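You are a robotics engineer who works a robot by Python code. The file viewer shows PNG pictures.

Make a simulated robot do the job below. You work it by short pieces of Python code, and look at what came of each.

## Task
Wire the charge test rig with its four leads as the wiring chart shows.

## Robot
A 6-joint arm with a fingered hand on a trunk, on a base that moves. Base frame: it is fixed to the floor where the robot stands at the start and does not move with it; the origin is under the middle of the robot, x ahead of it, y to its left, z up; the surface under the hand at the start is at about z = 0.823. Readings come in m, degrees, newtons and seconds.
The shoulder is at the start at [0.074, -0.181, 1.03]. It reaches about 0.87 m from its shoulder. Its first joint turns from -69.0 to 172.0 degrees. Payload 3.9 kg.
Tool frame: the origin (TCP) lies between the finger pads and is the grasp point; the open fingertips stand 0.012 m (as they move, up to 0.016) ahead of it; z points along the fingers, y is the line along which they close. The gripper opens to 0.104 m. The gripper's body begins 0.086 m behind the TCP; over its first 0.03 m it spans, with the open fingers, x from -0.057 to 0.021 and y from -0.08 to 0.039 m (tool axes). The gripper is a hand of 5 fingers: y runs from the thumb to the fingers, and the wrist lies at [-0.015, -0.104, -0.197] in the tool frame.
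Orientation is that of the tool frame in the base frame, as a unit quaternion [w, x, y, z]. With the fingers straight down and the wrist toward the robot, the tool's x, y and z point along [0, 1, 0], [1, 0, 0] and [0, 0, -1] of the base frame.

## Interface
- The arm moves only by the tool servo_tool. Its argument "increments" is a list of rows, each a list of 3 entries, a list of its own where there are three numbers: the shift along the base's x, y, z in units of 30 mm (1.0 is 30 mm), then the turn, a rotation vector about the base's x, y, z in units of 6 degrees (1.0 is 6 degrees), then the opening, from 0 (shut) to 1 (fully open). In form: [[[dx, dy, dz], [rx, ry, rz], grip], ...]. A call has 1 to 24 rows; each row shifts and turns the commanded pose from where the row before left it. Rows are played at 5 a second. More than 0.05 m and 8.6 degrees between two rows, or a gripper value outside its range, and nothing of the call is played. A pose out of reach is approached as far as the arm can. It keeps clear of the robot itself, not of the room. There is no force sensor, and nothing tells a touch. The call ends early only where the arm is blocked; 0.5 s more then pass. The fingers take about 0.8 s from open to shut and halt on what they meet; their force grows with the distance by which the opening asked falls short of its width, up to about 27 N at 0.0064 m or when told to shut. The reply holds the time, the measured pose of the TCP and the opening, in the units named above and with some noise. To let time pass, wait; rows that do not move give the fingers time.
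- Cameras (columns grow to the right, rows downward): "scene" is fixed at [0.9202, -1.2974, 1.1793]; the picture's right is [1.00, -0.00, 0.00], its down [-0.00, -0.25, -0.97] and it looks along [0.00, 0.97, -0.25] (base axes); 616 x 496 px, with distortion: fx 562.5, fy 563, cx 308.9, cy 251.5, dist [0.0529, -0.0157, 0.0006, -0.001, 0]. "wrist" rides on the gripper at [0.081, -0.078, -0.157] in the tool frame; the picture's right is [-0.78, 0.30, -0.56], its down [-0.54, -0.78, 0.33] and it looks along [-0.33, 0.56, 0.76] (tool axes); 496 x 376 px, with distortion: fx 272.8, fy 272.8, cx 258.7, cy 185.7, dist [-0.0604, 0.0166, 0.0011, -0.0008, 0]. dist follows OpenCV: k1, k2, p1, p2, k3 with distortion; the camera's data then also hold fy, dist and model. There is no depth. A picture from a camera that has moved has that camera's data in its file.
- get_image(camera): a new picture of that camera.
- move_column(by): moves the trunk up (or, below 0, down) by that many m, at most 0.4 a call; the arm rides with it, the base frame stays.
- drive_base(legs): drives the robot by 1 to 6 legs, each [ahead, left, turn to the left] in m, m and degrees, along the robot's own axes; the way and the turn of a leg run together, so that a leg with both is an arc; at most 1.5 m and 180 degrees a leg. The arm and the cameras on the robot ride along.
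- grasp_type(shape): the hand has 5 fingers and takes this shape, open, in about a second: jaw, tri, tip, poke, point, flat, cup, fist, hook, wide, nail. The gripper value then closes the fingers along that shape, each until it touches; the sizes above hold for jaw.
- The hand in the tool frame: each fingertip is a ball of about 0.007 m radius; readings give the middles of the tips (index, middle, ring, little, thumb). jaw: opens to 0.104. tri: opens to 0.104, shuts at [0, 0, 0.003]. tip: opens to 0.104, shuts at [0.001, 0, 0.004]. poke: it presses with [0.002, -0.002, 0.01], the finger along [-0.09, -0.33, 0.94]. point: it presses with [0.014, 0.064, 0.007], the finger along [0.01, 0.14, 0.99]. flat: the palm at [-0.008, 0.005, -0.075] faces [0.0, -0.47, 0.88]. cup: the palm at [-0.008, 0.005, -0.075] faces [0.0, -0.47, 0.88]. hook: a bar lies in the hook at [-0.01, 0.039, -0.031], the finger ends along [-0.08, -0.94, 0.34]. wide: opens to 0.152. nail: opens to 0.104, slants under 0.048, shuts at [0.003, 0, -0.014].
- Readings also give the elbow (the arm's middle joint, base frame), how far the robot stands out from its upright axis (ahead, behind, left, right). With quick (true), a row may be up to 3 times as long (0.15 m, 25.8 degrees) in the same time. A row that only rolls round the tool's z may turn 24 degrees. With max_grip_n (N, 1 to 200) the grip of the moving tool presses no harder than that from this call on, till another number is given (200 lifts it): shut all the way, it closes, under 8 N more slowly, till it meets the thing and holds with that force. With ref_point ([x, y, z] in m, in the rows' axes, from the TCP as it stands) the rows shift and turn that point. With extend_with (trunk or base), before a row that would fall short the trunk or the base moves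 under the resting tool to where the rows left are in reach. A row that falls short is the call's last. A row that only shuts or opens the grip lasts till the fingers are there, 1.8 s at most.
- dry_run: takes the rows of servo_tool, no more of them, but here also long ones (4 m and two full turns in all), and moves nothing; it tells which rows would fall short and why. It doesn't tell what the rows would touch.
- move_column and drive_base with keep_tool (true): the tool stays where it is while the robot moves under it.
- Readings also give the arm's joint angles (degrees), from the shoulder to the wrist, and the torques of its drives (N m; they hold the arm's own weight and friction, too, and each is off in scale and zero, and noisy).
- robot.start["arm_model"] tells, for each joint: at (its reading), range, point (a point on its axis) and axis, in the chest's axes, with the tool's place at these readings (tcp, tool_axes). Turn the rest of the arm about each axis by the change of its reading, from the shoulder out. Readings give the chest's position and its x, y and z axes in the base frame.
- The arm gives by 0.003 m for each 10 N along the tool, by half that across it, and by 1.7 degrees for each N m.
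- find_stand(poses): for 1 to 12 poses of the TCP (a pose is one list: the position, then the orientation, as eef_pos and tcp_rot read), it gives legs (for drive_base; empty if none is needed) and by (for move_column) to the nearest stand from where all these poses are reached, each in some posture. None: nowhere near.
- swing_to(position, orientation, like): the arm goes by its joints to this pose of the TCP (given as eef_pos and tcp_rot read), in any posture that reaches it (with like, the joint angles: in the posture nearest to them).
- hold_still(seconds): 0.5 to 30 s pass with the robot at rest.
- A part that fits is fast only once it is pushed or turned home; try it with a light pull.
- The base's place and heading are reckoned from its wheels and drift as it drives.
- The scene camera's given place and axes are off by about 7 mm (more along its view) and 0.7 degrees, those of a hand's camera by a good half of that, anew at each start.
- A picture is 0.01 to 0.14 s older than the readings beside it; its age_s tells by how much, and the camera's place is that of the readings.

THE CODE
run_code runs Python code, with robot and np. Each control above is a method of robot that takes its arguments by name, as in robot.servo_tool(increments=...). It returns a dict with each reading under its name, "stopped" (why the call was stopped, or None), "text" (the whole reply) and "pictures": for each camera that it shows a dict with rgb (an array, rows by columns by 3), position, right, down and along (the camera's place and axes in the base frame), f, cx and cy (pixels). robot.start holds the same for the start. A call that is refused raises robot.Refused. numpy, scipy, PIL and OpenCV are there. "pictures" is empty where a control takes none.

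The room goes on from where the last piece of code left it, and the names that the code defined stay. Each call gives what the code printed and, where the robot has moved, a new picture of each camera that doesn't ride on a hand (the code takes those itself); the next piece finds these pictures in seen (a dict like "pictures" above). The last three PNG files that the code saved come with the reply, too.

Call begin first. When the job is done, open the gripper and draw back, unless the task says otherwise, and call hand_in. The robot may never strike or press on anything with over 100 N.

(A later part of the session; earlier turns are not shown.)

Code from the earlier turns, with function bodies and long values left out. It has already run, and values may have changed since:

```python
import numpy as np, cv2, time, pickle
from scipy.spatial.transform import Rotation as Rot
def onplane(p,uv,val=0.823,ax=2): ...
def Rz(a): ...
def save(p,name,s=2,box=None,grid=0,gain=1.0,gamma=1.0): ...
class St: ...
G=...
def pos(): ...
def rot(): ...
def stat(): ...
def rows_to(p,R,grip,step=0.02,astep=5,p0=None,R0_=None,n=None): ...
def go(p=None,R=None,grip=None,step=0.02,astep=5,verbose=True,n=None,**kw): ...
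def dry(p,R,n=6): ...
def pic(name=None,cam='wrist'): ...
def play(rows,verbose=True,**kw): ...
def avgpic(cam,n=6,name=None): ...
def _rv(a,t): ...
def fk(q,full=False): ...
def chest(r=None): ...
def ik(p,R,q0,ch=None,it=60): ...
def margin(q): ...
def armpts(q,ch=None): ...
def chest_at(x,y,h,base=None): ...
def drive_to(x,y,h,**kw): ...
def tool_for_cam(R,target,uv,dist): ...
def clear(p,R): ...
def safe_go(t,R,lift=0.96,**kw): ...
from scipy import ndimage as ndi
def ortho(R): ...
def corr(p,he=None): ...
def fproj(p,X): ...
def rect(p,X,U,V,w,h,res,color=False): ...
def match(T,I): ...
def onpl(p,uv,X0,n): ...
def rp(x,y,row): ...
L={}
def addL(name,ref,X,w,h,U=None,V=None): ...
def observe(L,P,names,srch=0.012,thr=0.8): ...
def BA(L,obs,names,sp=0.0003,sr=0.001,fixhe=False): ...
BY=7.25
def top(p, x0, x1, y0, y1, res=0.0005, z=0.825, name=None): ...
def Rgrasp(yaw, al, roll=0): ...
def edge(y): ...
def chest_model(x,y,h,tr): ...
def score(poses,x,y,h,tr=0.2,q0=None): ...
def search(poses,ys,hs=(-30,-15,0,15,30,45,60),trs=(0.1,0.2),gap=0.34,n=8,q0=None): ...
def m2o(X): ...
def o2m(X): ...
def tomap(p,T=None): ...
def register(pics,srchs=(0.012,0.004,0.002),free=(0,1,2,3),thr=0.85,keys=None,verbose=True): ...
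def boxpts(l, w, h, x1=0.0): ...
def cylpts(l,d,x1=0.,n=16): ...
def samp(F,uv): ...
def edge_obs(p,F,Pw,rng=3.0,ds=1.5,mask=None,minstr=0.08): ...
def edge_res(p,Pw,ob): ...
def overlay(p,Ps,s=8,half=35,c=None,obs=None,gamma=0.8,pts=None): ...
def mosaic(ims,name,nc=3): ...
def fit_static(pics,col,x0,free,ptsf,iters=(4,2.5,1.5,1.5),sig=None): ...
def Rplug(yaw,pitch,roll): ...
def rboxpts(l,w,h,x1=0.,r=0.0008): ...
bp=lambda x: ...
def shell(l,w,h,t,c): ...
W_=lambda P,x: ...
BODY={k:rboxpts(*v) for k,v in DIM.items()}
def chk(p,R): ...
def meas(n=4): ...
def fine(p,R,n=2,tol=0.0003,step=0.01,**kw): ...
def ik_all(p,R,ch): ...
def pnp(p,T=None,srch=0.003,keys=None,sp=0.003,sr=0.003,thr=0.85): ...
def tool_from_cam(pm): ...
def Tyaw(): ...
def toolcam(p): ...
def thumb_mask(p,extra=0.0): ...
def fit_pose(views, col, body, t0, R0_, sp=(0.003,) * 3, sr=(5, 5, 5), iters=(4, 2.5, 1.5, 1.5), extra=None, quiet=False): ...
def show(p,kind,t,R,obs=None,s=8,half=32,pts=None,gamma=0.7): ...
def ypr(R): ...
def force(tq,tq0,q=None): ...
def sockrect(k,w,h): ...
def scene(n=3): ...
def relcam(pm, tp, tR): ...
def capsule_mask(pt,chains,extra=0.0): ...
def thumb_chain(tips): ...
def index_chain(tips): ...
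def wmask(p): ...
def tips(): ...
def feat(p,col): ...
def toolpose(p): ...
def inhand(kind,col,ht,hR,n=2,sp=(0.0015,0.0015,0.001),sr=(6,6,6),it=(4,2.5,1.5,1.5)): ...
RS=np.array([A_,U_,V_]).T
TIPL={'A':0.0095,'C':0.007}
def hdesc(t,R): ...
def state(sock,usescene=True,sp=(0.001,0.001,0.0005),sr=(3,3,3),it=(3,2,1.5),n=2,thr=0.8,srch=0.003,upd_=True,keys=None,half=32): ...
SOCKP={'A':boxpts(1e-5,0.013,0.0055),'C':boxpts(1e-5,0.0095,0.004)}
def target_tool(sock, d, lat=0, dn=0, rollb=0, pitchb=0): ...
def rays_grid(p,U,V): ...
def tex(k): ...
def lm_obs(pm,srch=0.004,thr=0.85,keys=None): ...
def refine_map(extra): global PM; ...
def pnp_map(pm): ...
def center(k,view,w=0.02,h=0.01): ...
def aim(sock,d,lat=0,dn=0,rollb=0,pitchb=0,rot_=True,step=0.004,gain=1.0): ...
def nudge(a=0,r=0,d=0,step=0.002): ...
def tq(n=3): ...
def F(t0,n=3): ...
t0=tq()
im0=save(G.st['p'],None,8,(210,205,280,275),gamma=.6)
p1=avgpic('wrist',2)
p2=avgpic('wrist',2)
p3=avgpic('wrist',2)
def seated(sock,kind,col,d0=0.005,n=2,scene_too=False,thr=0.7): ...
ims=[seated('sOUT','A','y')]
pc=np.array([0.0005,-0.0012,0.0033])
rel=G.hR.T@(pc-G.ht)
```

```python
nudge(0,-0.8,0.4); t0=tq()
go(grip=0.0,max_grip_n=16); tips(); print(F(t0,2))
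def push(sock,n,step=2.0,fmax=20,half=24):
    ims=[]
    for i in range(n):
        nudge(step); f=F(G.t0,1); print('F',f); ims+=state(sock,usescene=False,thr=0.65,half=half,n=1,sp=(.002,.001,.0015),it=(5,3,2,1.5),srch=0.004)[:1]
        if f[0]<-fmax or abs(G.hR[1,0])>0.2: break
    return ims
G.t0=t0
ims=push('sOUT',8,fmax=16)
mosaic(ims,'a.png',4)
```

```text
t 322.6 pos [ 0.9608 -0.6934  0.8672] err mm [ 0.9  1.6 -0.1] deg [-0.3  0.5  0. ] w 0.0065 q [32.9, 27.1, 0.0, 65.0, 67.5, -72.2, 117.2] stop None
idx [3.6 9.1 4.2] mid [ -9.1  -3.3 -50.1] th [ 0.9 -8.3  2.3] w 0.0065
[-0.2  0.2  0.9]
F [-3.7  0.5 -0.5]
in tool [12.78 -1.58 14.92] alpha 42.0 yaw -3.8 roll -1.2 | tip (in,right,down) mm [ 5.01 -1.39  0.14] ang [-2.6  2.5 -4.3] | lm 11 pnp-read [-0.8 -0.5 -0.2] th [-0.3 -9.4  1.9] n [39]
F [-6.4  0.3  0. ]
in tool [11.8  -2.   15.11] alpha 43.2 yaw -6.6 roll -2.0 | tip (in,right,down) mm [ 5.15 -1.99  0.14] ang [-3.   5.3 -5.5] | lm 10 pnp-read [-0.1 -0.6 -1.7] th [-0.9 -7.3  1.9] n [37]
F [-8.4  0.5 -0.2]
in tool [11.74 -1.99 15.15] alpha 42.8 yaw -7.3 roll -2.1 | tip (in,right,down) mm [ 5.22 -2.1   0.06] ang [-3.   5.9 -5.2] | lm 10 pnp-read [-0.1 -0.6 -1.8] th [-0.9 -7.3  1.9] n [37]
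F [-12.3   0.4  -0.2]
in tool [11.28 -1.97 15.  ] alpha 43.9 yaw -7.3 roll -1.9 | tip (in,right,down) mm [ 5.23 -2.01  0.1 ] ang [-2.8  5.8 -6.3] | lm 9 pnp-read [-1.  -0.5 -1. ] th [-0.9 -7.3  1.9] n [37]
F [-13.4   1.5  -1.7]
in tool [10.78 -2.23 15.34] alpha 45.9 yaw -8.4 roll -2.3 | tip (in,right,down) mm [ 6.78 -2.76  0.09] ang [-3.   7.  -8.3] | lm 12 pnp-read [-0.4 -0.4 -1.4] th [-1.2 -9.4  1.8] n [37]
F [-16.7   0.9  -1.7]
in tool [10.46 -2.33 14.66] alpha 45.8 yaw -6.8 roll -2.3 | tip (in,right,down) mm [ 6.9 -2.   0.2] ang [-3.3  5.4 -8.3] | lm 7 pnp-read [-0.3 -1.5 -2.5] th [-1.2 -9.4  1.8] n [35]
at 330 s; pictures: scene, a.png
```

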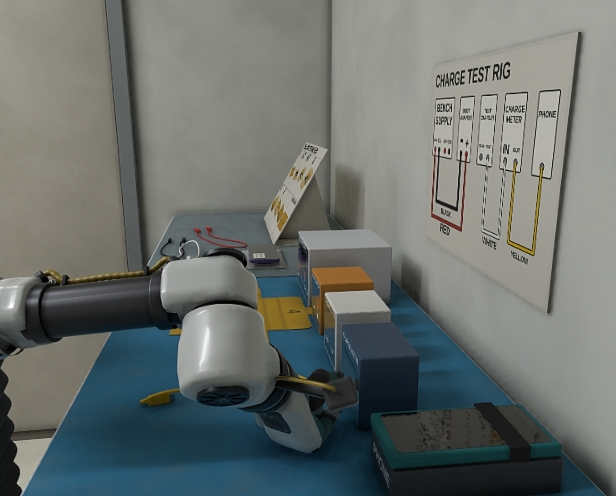

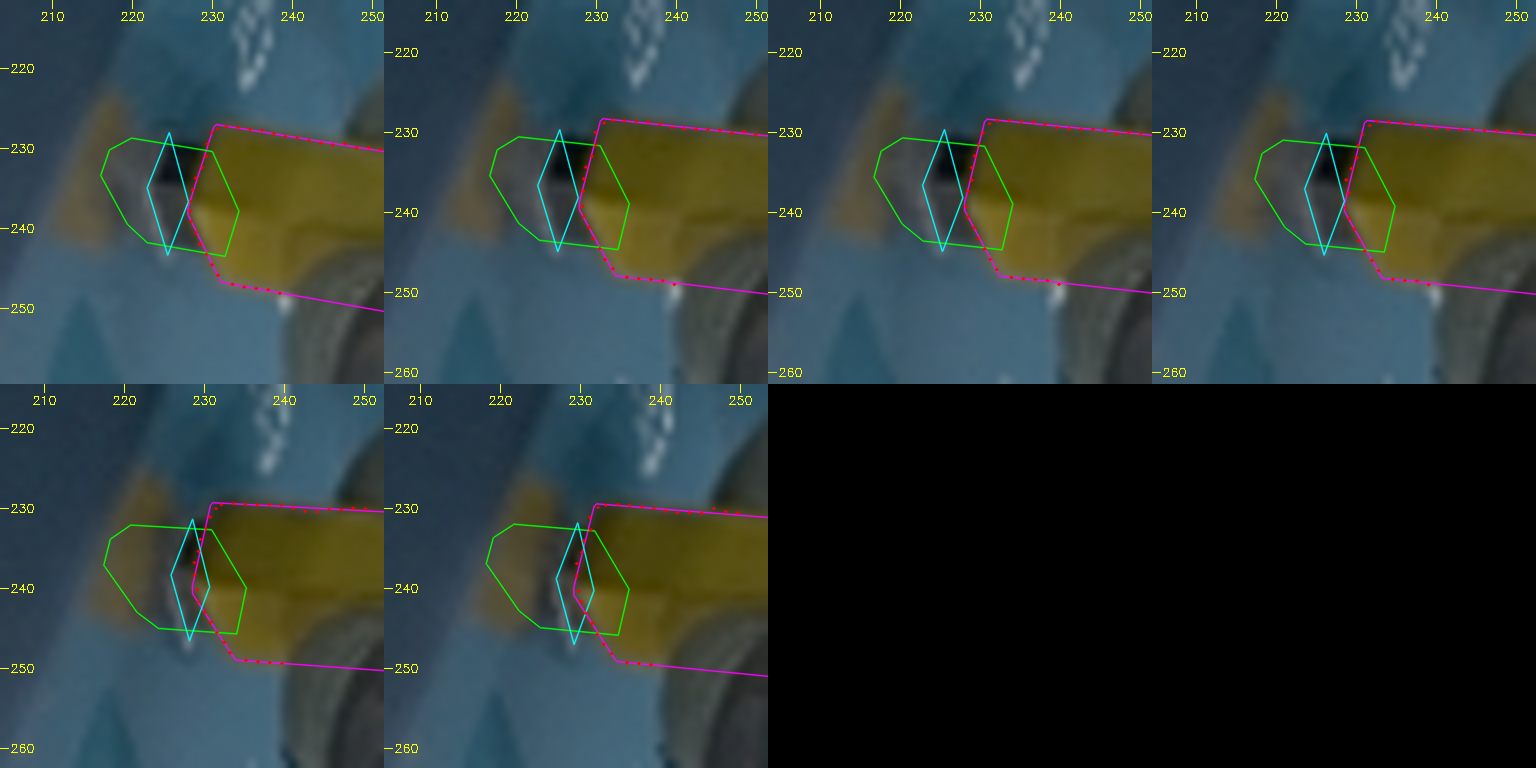

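```python
nudge(-9,0,0,step=0.003); print(F(t0,2))
go(grip=0.17); print(F(t0,2))
ims=[seated('sOUT','A','y',0.007)]
nudge(-10,0,-1); ims.append(seated('sOUT','A','y',0.007))
s=scene(); ims.append(save(s,None,8,(320,355,380,415),gamma=.6))
mosaic(ims,'a.png')
```

```text
[-3.1 -0.4 -1. ]
t 333.2 pos [ 0.9634 -0.6944  0.868 ] err mm [0.5 0.2 0.7] deg [-0.2  0.3  0.1] w 0.0187 q [33.8, 26.9, 0.0, 63.5, 67.4, -72.1, 116.4] stop None
[0.  0.  0.1]
gap mm 2.50 [-0.11  0.22] ang [-2.   2.  -5.9] lm 7 tcp [-21.4   3.7   2.1]
gap mm 2.31 [-0.    0.16] ang [-0.   1.7 -5.5] lm 9 tcp [-31.2   3.1   0.7]
at 336 s; pictures: scene, a.png
```

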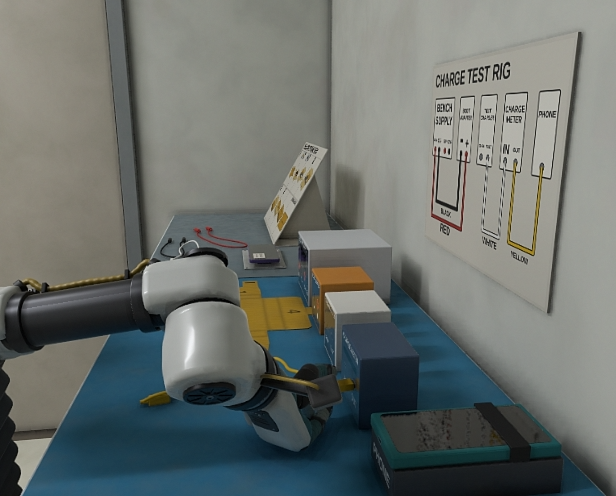

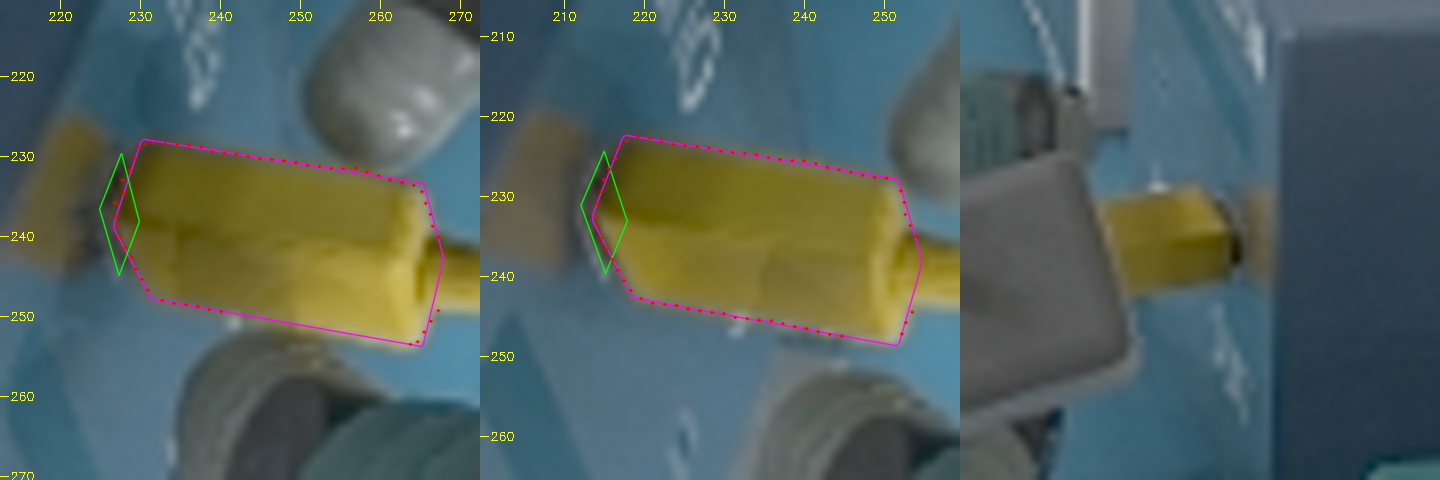

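```python
rel=G.hR.T@(pc-G.ht); print(rel*1e3)
nudge(*((np.array([-0.018,-0.0005,0])-rel)*1e3),step=0.003)
ims=[seated('sOUT','A','y',0.007)]; print(G.hR.T@(pc-G.ht)*1e3); G.t0=t0=tq()
go(grip=0.0,max_grip_n=22); tips()
ims=[]
nudge(6,-1.5,-0.7); print(F(t0,1)); ims+=state('sOUT',usescene=False,thr=0.65,half=24,n=1,sp=(.002,.001,.0015),it=(5,3,2,1.5),srch=0.004)[:1]
for a,r,d in ((3,-1,-0.5),(2,0,0),(2,0,0),(0,1.5,0),(0,-1.5,0.5)):
    nudge(a,r,d); f=F(t0,1); print(f); ims+=state('sOUT',usescene=False,thr=0.65,half=24,n=1,sp=(.002,.001,.0015),it=(5,3,2,1.5),srch=0.004)[:1]
    if f[0]<-24: break
mosaic(ims,'a.png',3)
```

```text
[-26.4035  -1.7948  -1.306 ]
gap mm 2.45 [-0.08  0.18] ang [-1.1  1.4 -6.1] lm 7 tcp [-23.8   5.    2. ]
[-19.0939   0.7369   0.3059]
t 339.4 pos [ 0.9622 -0.6952  0.8668] err mm [ 0.7  0.9 -0.2] deg [-0.3  0.5 -0.1] w 0.0056 q [33.3, 27.2, 0.0, 64.2, 67.7, -72.2, 116.7] stop None
idx [1.3 7.1 3.7] mid [ -8.8  -2.9 -50.4] th [ 0.  -9.6  1.9] w 0.0056
[-10.4   2.5   1.2]
in tool [12.48 -2.89 16.35] alpha 44.3 yaw -5.7 roll -1.9 | tip (in,right,down) mm [ 7.51 -1.95 -0.13] ang [-3.   4.2 -6.6] | lm 10 pnp-read [-1.5 -1.4 -0.7] th [-0.9 -9.2  2.3] n [38]
[-13.1   2.5   1.2]
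in tool [13.05 -2.7  15.39] alpha 39.2 yaw -6.7 roll -1.6 | tip (in,right,down) mm [ 9.12 -1.55 -0.34] ang [-3.2  4.9 -1.5] | lm 9 pnp-read [-0.1 -0.3 -1.1] th [-0.9 -9.2  2.3] n [34]
[-16.2   1.8   0.1]
in tool [13.29 -3.26 14.09] alpha 37.6 yaw -6.8 roll -1.4 | tip (in,right,down) mm [ 9.   -0.56 -0.58] ang [-2.9  5.2  0. ] | lm 10 pnp-read [ 0.1 -0.5 -1.1] th [-0.9 -9.2  2.3] n [37]
[-18.5   1.8  -0.3]
in tool [12.76 -3.53 13.17] alpha 36.8 yaw -7.0 roll -2.4 | tip (in,right,down) mm [ 9.    0.42 -0.97] ang [-4.   5.2  0.9] | lm 10 pnp-read [-0.7 -0.6 -0.4] th [-1.9 -8.6  2.3] n [36]
[-18.   -0.2   0.4]
in tool [12.82 -3.73 12.75] alpha 38.4 yaw -8.2 roll -2.7 | tip (in,right,down) mm [ 8.86  0.86 -1.58] ang [-4.1  6.3 -0.8] | lm 10 pnp-read [-0.8 -0.7 -0.3] th [-1.9 -8.6  2.3] n [35]
[-18.5   0.4  -1.1]
in tool [12.73 -3.63 12.91] alpha 37.4 yaw -6.9 roll -2.8 | tip (in,right,down) mm [ 9.02  0.85 -1.16] ang [-4.3  5.1  0.3] | lm 9 pnp-read [-0.7 -0.7 -0.3] th [-1.9 -9.1  1.7] n [34]
at 346 s; pictures: scene, a.png
```

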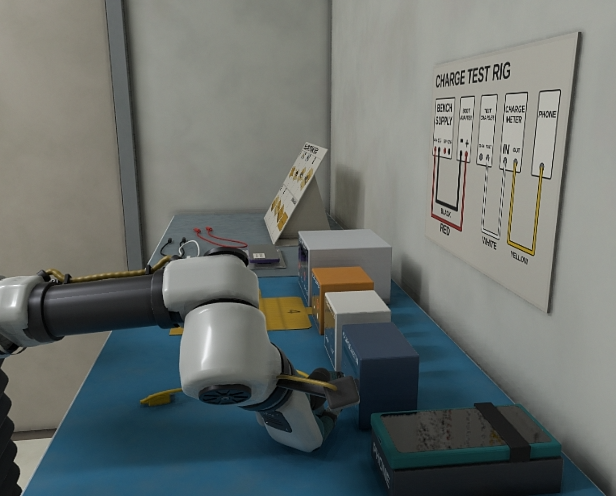

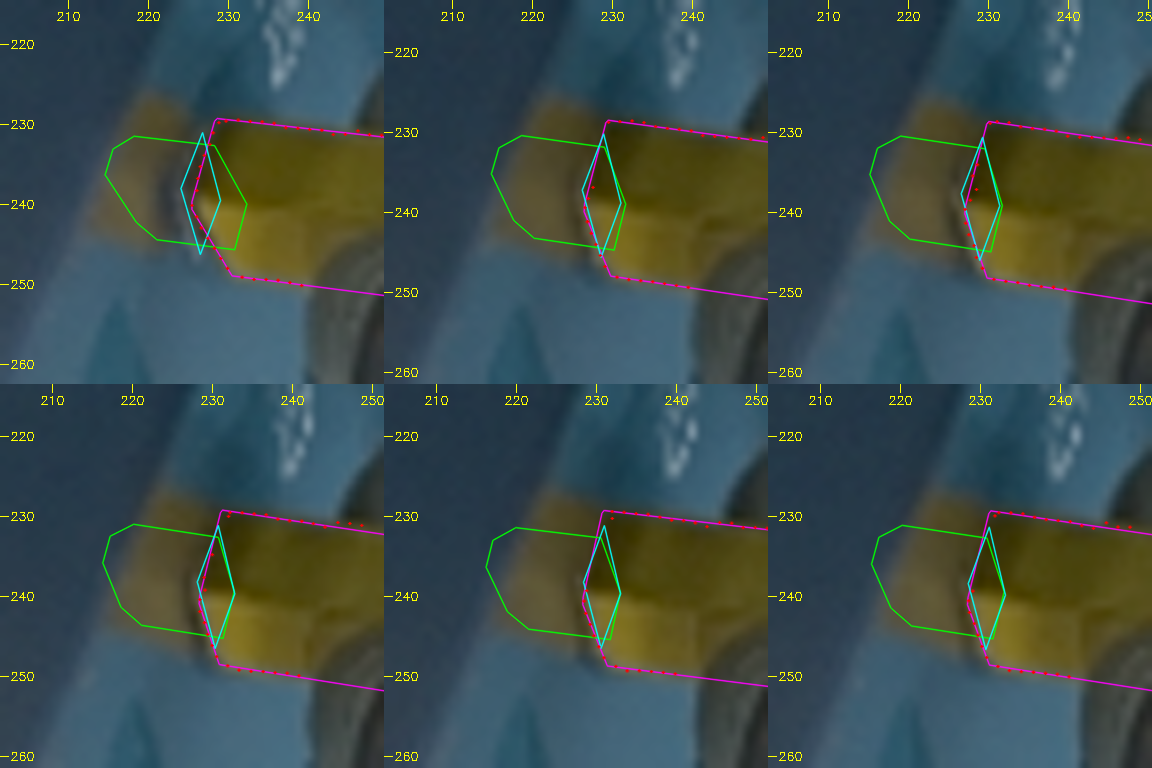

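```python
def ms(sock,half=24): return state(sock,usescene=False,thr=0.65,half=half,n=1,sp=(.002,.001,.0015),it=(5,3,2,1.5),srch=0.004)[:1]
ims=[]
for a,r,d in ((0,0.5,-1.5),(0.5,0,-1.5),(-6,0,0.5),(-5,0,0.5),(-2.5,0,0)):
    nudge(a,r,d); f=F(t0,1); print(f); ims+=ms('sOUT')
mosaic(ims,'a.png',3)
```

```text
[-17.9   0.5   0.7]
in tool [12.52 -3.4  12.98] alpha 36.8 yaw -7.0 roll -2.6 | tip (in,right,down) mm [ 9.03  0.56 -1.02] ang [-4.1  5.3  0.8] | lm 10 pnp-read [-0.6 -0.9 -0.2] th [-3.2 -7.8  1.7] n [36]
[-19.8   0.3   1.4]
in tool [11.93 -2.8  13.1 ] alpha 37.4 yaw -6.2 roll -2.7 | tip (in,right,down) mm [ 9.17  0.36 -0.79] ang [-4.1  4.3  0.2] | lm 9 pnp-read [-0.3 -1.1 -0.6] th [-2.6 -8.3  1. ] n [34]
[-8.8  2.1  2.3]
in tool [13.65 -3.06 12.28] alpha 38.0 yaw -4.2 roll -2.9 | tip (in,right,down) mm [ 8.82  1.26 -1.12] ang [-4.4  2.5 -0.3] | lm 10 pnp-read [ 1.  -0.1 -1.2] th [-1.5 -7.9  2.2] n [34]
[2.  2.7 5.1]
in tool [15.23 -1.81 12.71] alpha 34.8 yaw -1.8 roll -1.5 | tip (in,right,down) mm [ 8.54  1.69 -1.09] ang [-3.2  0.2  3.1] | lm 9 pnp-read [-0.2 -0.9 -2.1] th [-1.9 -9.1  1. ] n [40]
[7.5 2.2 6.1]
in tool [16.01 -1.09 13.18] alpha 33.3 yaw -0.5 roll -1.7 | tip (in,right,down) mm [ 8.56  2.37 -1.38] ang [-3.4 -0.9  4.7] | lm 12 pnp-read [-1.  -0.2 -1.9] th [-0.3 -8.4  2.7] n [40]
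at 352 s; pictures: scene, a.png
```

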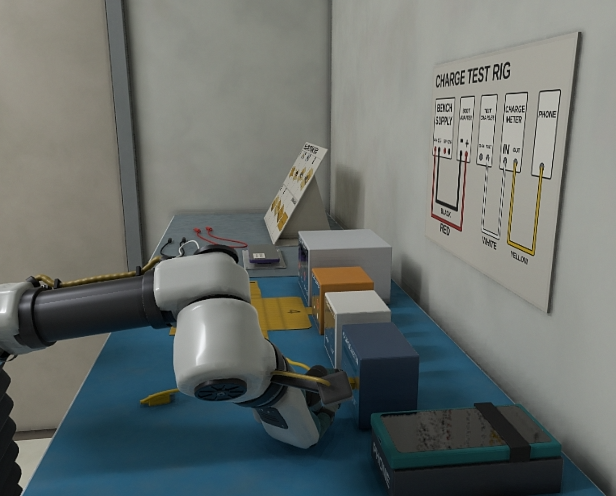

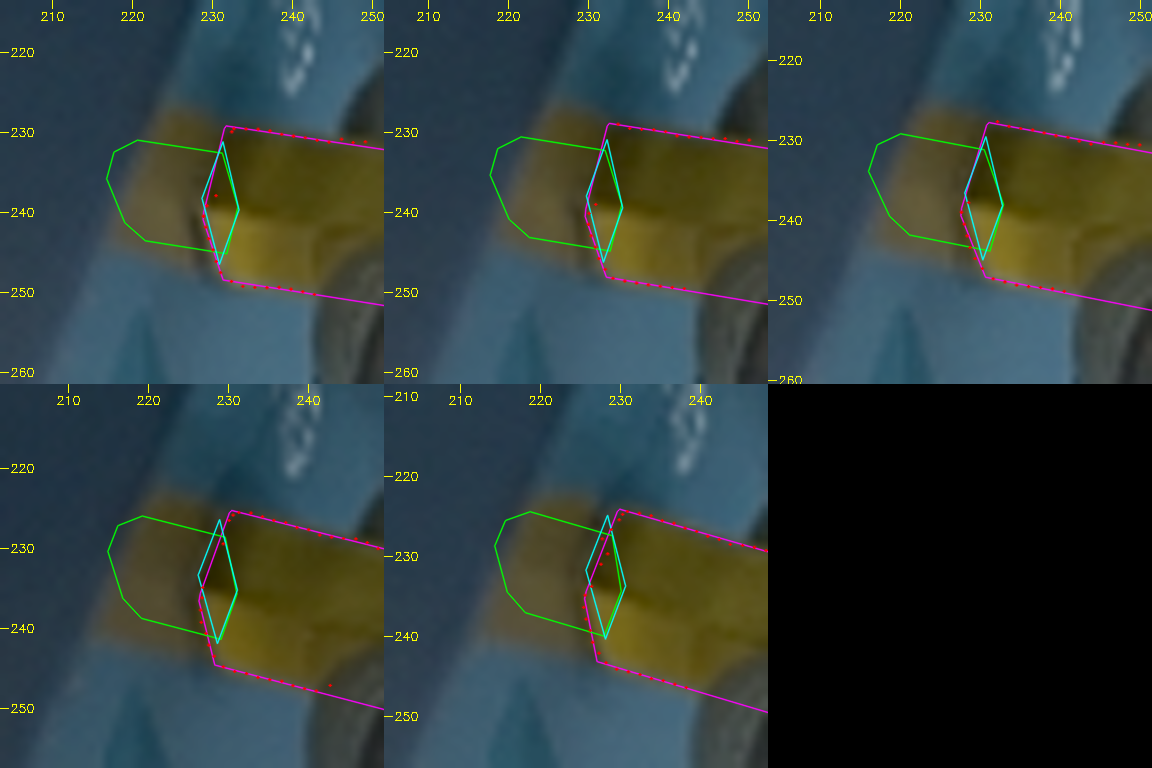

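```python
nudge(4,1.0,2.5); print(F(t0,1))
nudge(8,0,-0.5); print(F(t0,1)); ims=ms('sOUT')
nudge(-7,0,0.5); print(F(t0,1))
go(grip=0.17); print(F(t0,1))
nudge(-8,0,-1); ims=[seated('sOUT','A','y',0.009)]
s=scene(); ims.append(save(s,None,8,(320,355,380,415),gamma=.6))
mosaic(ims,'a.png')
```

```text
[0.3 1.4 2.9]
[-12.3   1.3   2.6]
in tool [16.74 -3.64 15.89] alpha 35.9 yaw -3.8 roll -4.3 | tip (in,right,down) mm [15.17  1.65 -0.3 ] ang [-5.7  2.   1.7] | lm 10 pnp-read [-0.5 -1.3 -1.4] th [-5.1 -7.7  0. ] n [44]
[-3.3  2.2  4. ]
t 357.9 pos [ 0.9655 -0.6924  0.8679] err mm [-0.8  2.   0.7] deg [-0.2  0.3 -0.1] w 0.0186 q [34.5, 26.7, 0.0, 62.7, 67.1, -72.2, 116.2] stop None
[ 0.4 -0.1  0.5]
gap mm 0.77 [-0.01 -0.04] ang [-2.4  1.7  0.3] lm 7 tcp [-26.3   3.    0.5]
at 360 s; pictures: scene, a.png
```

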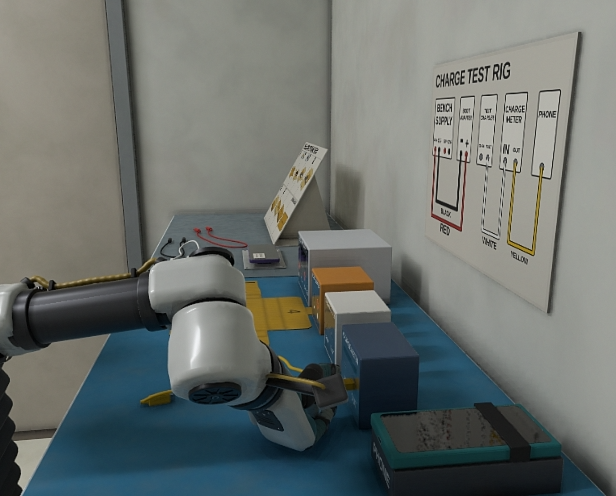

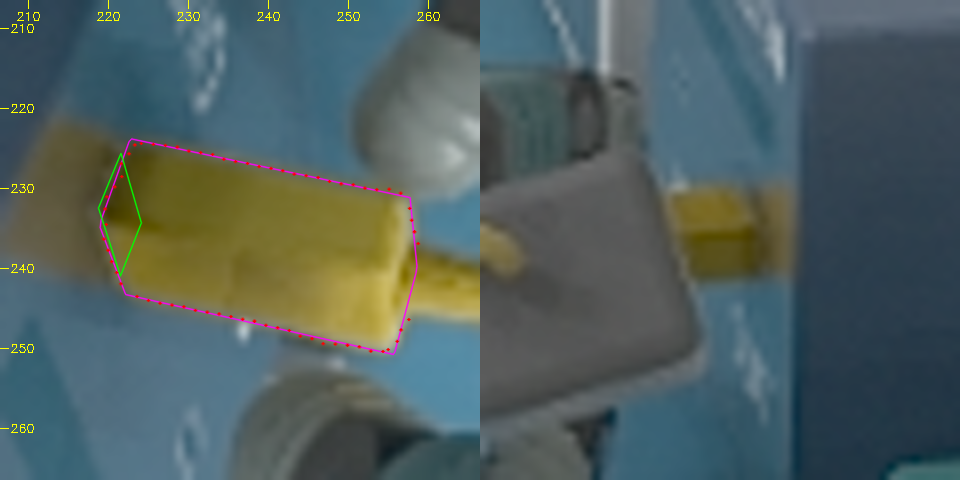

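```python
nudge(-12,30,-1,step=0.006); nudge(-25,15,-25,step=0.01); nudge(-30,-10,-45,step=0.015)
go([0.86,-0.70,0.95],Rgrasp(BY+20,30,45),astep=5)
go([0.82,-0.70,0.94],Rgrasp(75,5,0),astep=5)
p=avgpic('wrist',2); pc_=corr(p); save(p,'a.png',3,grid=50); save(scene(),'b.png',5,(120,320,400,440));
```

```text
t 366.6 pos [ 0.8604 -0.6996  0.952 ] err mm [0.4 0.4 2. ] deg [-0.   0.2 -0.7] w 0.0186 q [25.8, 26.6, 0.0, 105.0, 37.2, -104.3, 106.4] stop None
t 370.4 pos [ 0.8188 -0.6998  0.9435] err mm [-1.2  0.2  3.5] deg [ 0.3 -0.3 -0.5] w 0.0186 q [19.9, 7.5, 0.0, 115.3, -5.2, -98.0, 26.7] stop None
at 370 s; pictures: scene, a.png, b.png
```

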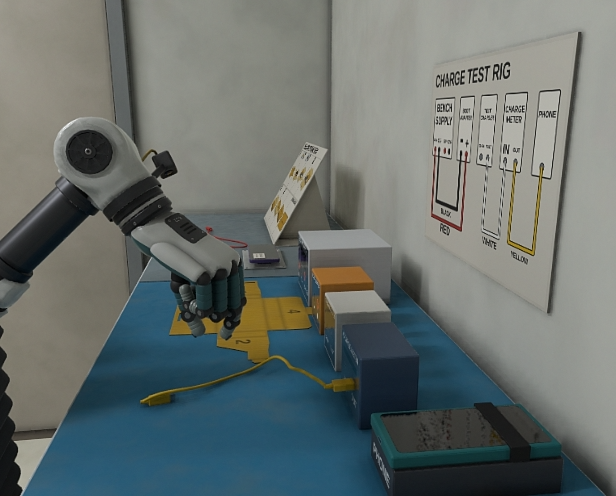

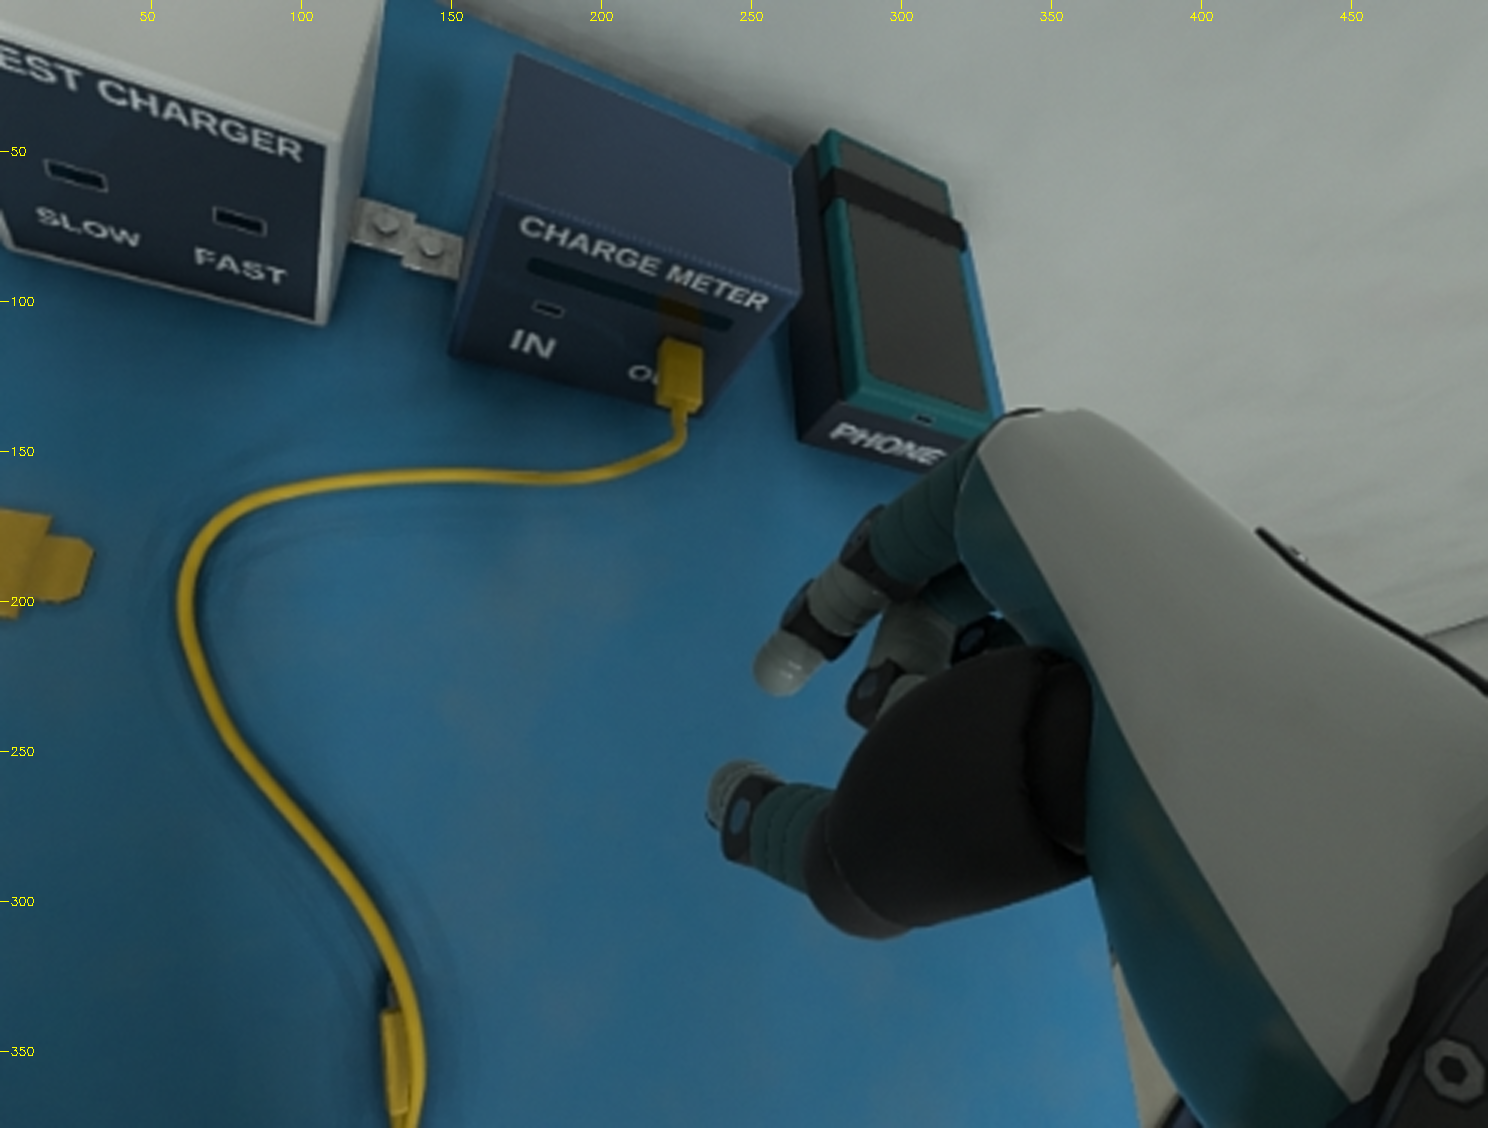

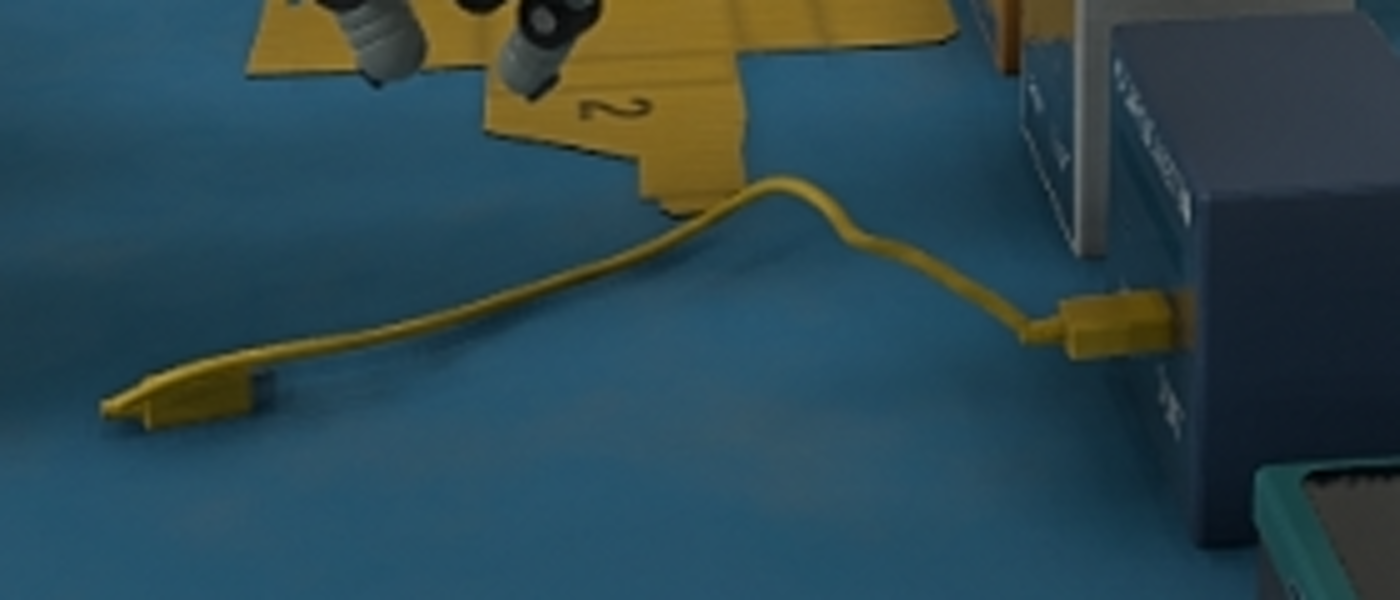

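```python
register([p],srchs=(0.005,0.003),thr=0.8,verbose=False)
go([0.77,-0.70,0.885],Rgrasp(90,0))
p=avgpic('wrist',3); pc_=corr(p); uv=fproj(pc_,np.array([[0.742,-0.655,0.83]]))[0]; print(uv)
a=save(p,None,8,(uv[0]-45,uv[1]-50,uv[0]+45,uv[1]+50),gamma=.6,grid=10)
s=scene(4); b=save(s,None,8,(120,355,210,455),gamma=.6,grid=10)
mosaic([a,b],'a.png'); top(pc_,0.68,0.84,-0.72,-0.58,res=0.0002,z=0.832,name='b.png');
```

```text
t 372.2 pos [ 0.7689 -0.6999  0.8888] err mm [-1.1  0.1  3.8] deg [-0.  -0.3 -0.6] w 0.0186 q [6.7, 8.9, 0.0, 121.5, -0.1, -89.9, 14.8] stop None
[155.8578 259.1891]
at 372 s; pictures: scene, a.png, b.png
```

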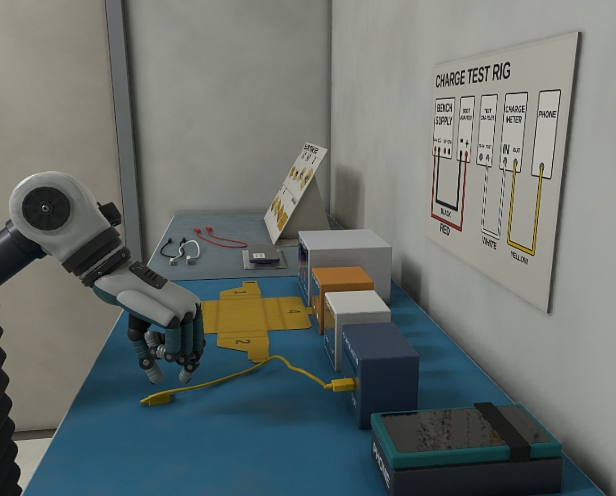

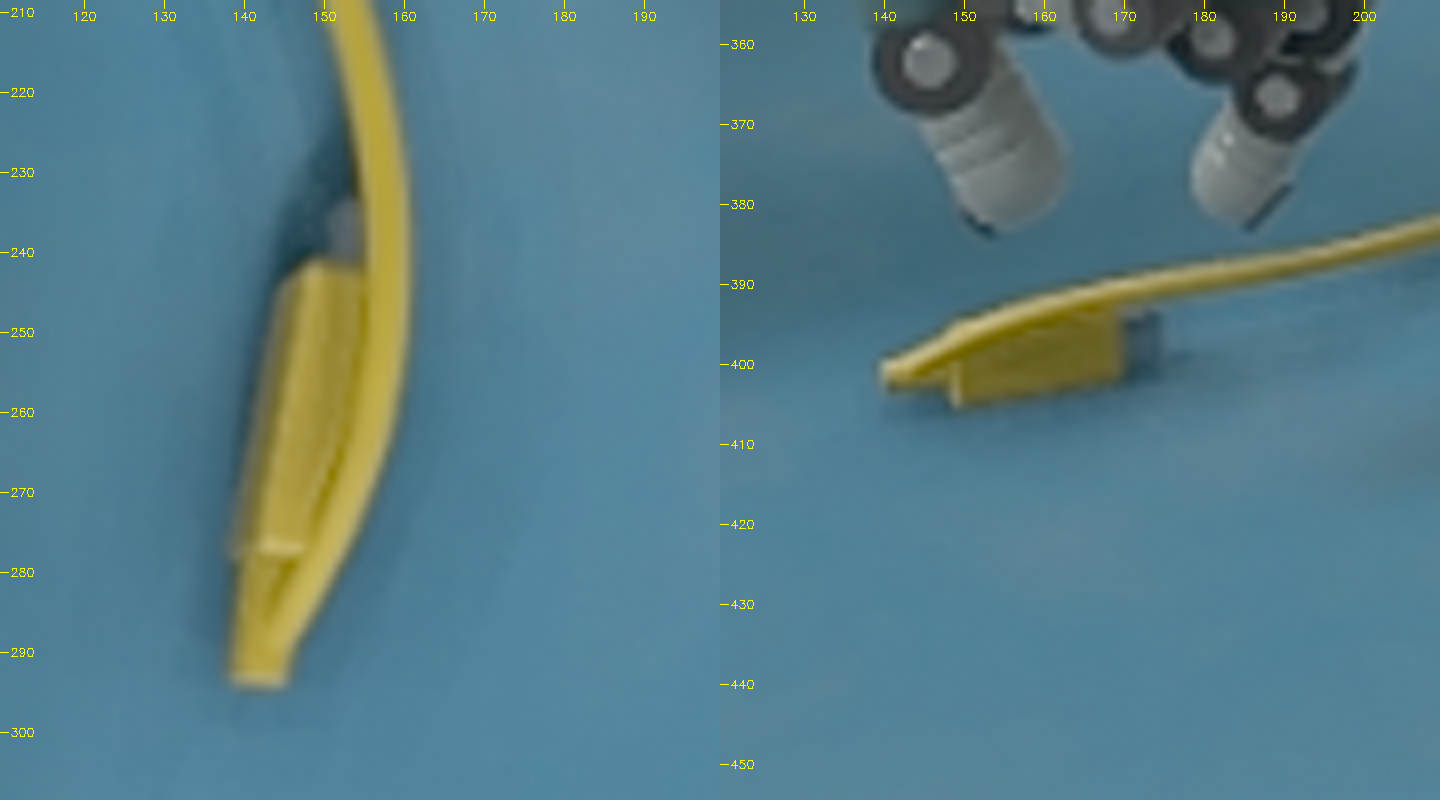

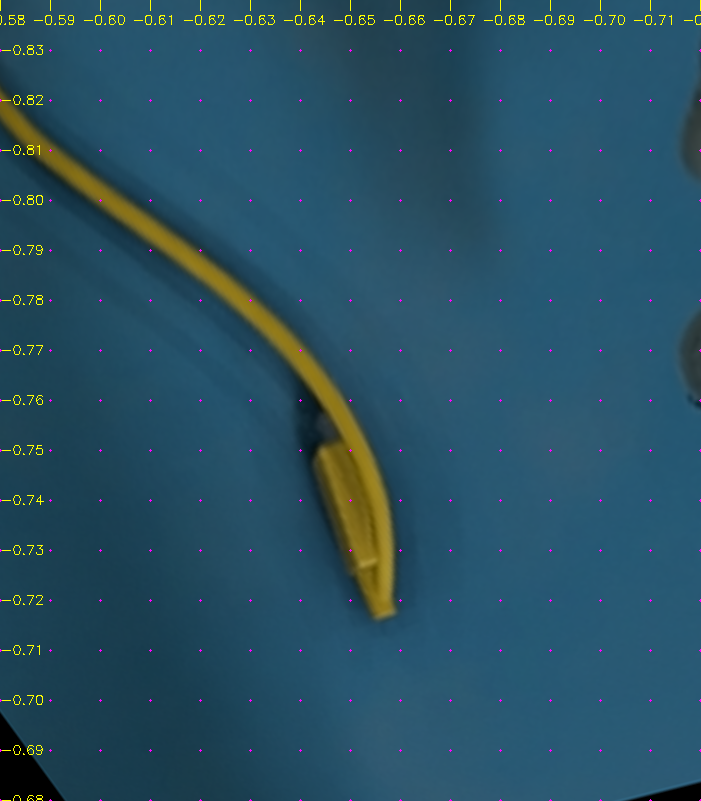

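```python
pm=tomap(pc_)
def cable_pt(pw,uv,s,col='y',zs=np.arange(0.826,0.88,0.0005)):
    Fs=ndi.gaussian_filter(feat(s,col),0.7); X=np.array([onplane(pw,uv,z) for z in zs]); v=ndi.map_coordinates(Fs,fproj(s,X)[:,::-1].T,order=1)
    k=np.where(v>v.max()*0.9)[0]; return X[int(np.median(k))]
for xy in ((0.76,-0.648),(0.78,-0.6285),(0.80,-0.602)):
    uv=fproj(pc_,np.array([[xy[0],xy[1],0.832]]))[0]; print(m2o(cable_pt(pm,uv,s)))
for yw in (40,60,90):
    chk([0.775,-0.63,0.837],Rgrasp(yw,0)); chk([0.73,-0.58,0.837],Rgrasp(yw,0))
```

```text
[ 0.7577 -0.647   0.8394]
[ 0.779  -0.6284  0.8344]
[ 0.8018 -0.6017  0.8284]
[ 0.775 -0.63   0.837] [14, -18, 0, 94, -50, -87, 57] 0.0 elbow [ 0.4036 -0.5713  0.9452]
[ 0.73  -0.58   0.837] [8, -23, 0, 97, -62, -82, 57] 0.0687 elbow [ 0.3641 -0.5511  0.9467]
[ 0.775 -0.63   0.837] [10, -16, 0, 102, -39, -80, 37] 0.0 elbow [ 0.3862 -0.586   0.9361]
[ 0.73  -0.58   0.837] [4, -23, 0, 105, -52, -75, 34] 0.0617 elbow [ 0.3444 -0.5553  0.9431]
[ 0.775 -0.63   0.837] [8, -8, 0, 110, -14, -79, 8] 0.0 elbow [ 0.3821 -0.6331  0.9233]
[ 0.73  -0.58   0.837] [2, -23, 0, 114, -26, -75, 2] 0.0015 elbow [ 0.3343 -0.5574  0.9418]
at 372 s; pictures: none, as the robot has not moved
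```

```python
cm=o2m([0.777,-0.630,0.835]); jm=o2m([0.718,-0.657,0.83])
go([0.81,-0.68,0.92],Rgrasp(60,10))
drive_to(0.25,-0.31,10,keep_tool=True)
p=avgpic('wrist',2); register([p],srchs=(0.012,0.004),thr=0.8)
c=m2o(cm); j=m2o(jm)
go([c[0],c[1],0.87],Rgrasp(42,0),grip=0.2)
go([c[0],c[1],0.8375],step=0.008)
p1=pic(); go(grip=0.04,max_grip_n=3); p2=pic(); tips()
mosaic([save(p,None,5,(190,180,320,310),gamma=.7) for p in (p1,p2)],'a.png')
```

```text
t 374.1 pos [ 0.8109 -0.678   0.9211] err mm [0.9 2.  1.1] deg [ 0.1 -0.4 -0.3] w 0.0186 q [17.0, -1.3, 0.0, 113.5, -18.9, -93.6, 38.5] stop None
base [0.2482, -0.31, 10.0] None []
t 379.6 pos [ 0.8103 -0.6822  0.9213] err mm [0. 0. 0.] deg [0. 0. 0.] w 0.0186 q [9.6, 43.8, 0.0, 105.8, 22.6, -78.6, 53.9] stop None
[['sFAST', 'tFAST', 'tGER', 'sIN', 'tIN', 'tCHA', 'tMET', 'sPH', 'tPH']] dx mm [ 2.0662 -5.4818  0.3372] yaw -0.08685324570619322 rms px 0.06409976955874305
[['sFAST', 'tFAST', 'tGER', 'sIN', 'tIN', 'tCHA', 'tMET', 'sPH', 'tPH']] dx mm [-0.0501  0.0353  0.0542] yaw 0.002175236550362736 rms px 0.059702952544000695
t 381.1 pos [ 0.7799 -0.635   0.8674] err mm [ 0.9  0.1 -2.6] deg [-0.3 -0.1  0.1] w 0.0208 q [14.4, 18.4, 0.0, 101.1, -13.0, -92.9, 54.3] stop None
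t 382.4 pos [ 0.78   -0.6352  0.8388] err mm [ 1.  -0.1  1.3] deg [-0.3 -0.1  0.1] w 0.0208 q [12.7, 17.3, 0.0, 97.3, -14.2, -87.7, 55.9] stop None
t 384.0 pos [ 0.78   -0.6353  0.8387] err mm [ 1.  -0.2  1.2] deg [-0.3 -0.1  0.1] w 0.0044 q [12.7, 17.3, 0.0, 97.2, -14.2, -87.6, 55.9] stop None
idx [1.3 7.1 4.1] mid [ -9.   -3.7 -51.3] th [ 0.6 -8.5  2. ] w 0.0044
at 384 s; pictures: scene, a.png
```

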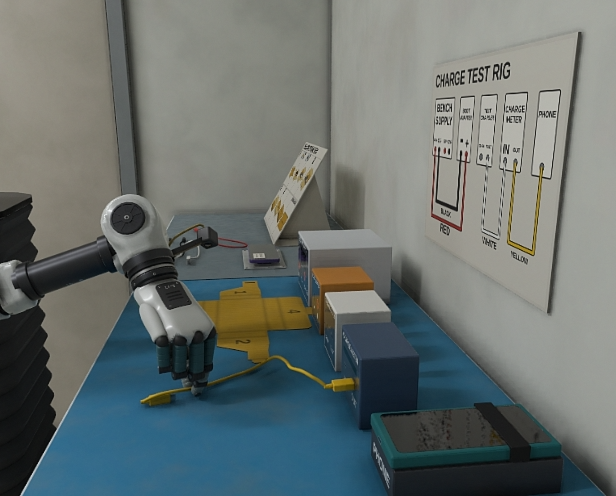

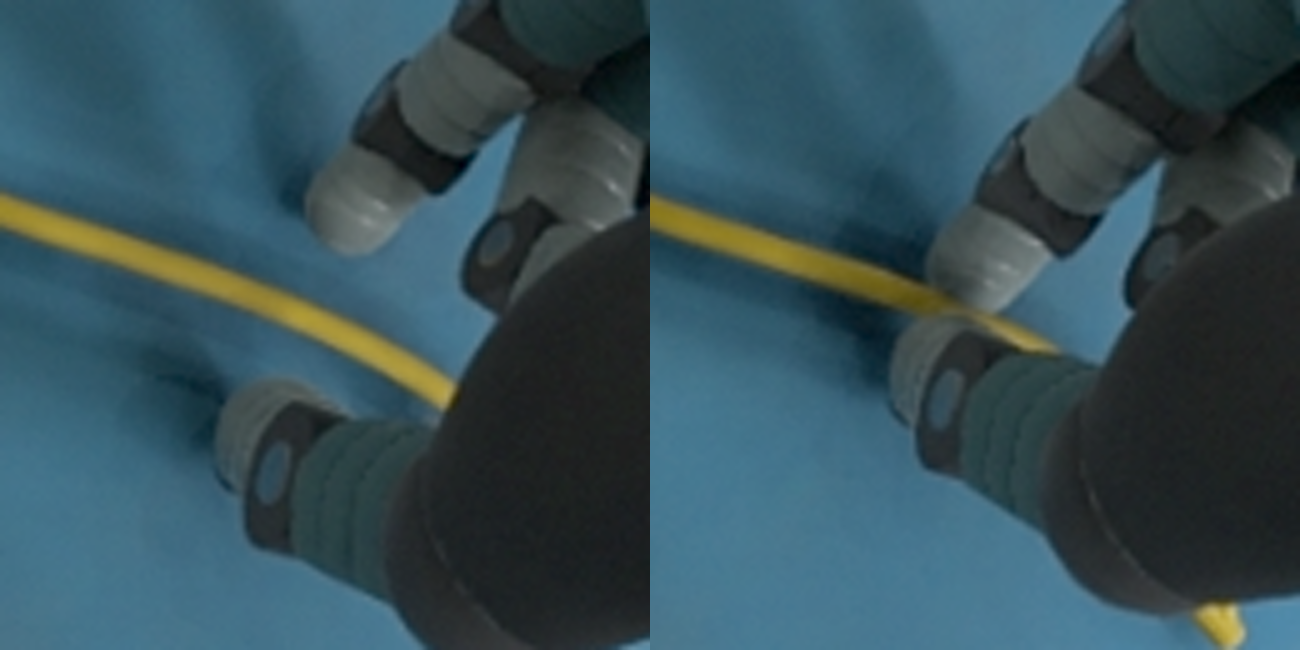

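```python
c0=G.cp.copy(); R_0=G.cR.copy(); rows=[]; pp_,RR_=G.cp.copy(),G.cR.copy()
for a in np.arange(4,68,4):
    pn=j+Rz(a)@(c0-j)+np.array([0,0.008*a/64,0.002]); Rn=Rz(a)@R_0
    rows+=rows_to(pn,Rn,G.grip,p0=pp_,R0_=RR_,n=1); pp_,RR_=pn,Rn
play(rows)
s1=scene(1)
go(grip=0.2); go(G.cp+[0,0,0.04],step=0.01)
go([0.77,-0.70,0.89],Rgrasp(90,0))
p=avgpic('wrist',2); pc_=corr(p); top(pc_,0.66,0.90,-0.74,-0.50,res=0.0003,z=0.83,name='b.png')
mosaic([save(q,None,4,(110,330,370,440)) for q in (s1,scene(1))],'a.png',1)
```

```text
t 388.4 pos [ 0.7215 -0.5908  0.8388] err mm [-0.2 -1.6 -0.7] deg [-0.2 -0.  -0.2] w 0.0011 q [-8.3, 41.1, 0.0, 117.8, 32.7, -65.0, 13.6] stop None
t 389.4 pos [ 0.7212 -0.5904  0.8387] err mm [-0.5 -1.2 -0.8] deg [-0.1 -0.1 -0.1] w 0.0196 q [-8.4, 41.0, 0.0, 117.9, 32.7, -65.0, 13.6] stop None
t 390.6 pos [ 0.7209 -0.5906  0.8796] err mm [-0.8 -1.4  0.1] deg [-0.1 -0.1 -0.2] w 0.0197 q [-9.1, 48.9, 0.0, 123.0, 36.4, -66.3, 20.4] stop None
t 393.3 pos [ 0.7698 -0.6993  0.8905] err mm [-0.2  0.7  0.5] deg [ 0.  -0.   0.4] w 0.0197 q [-6.7, 61.4, 0.0, 108.5, 42.1, -57.7, 31.3] stop None
at 393 s; pictures: scene, b.png, a.png
```

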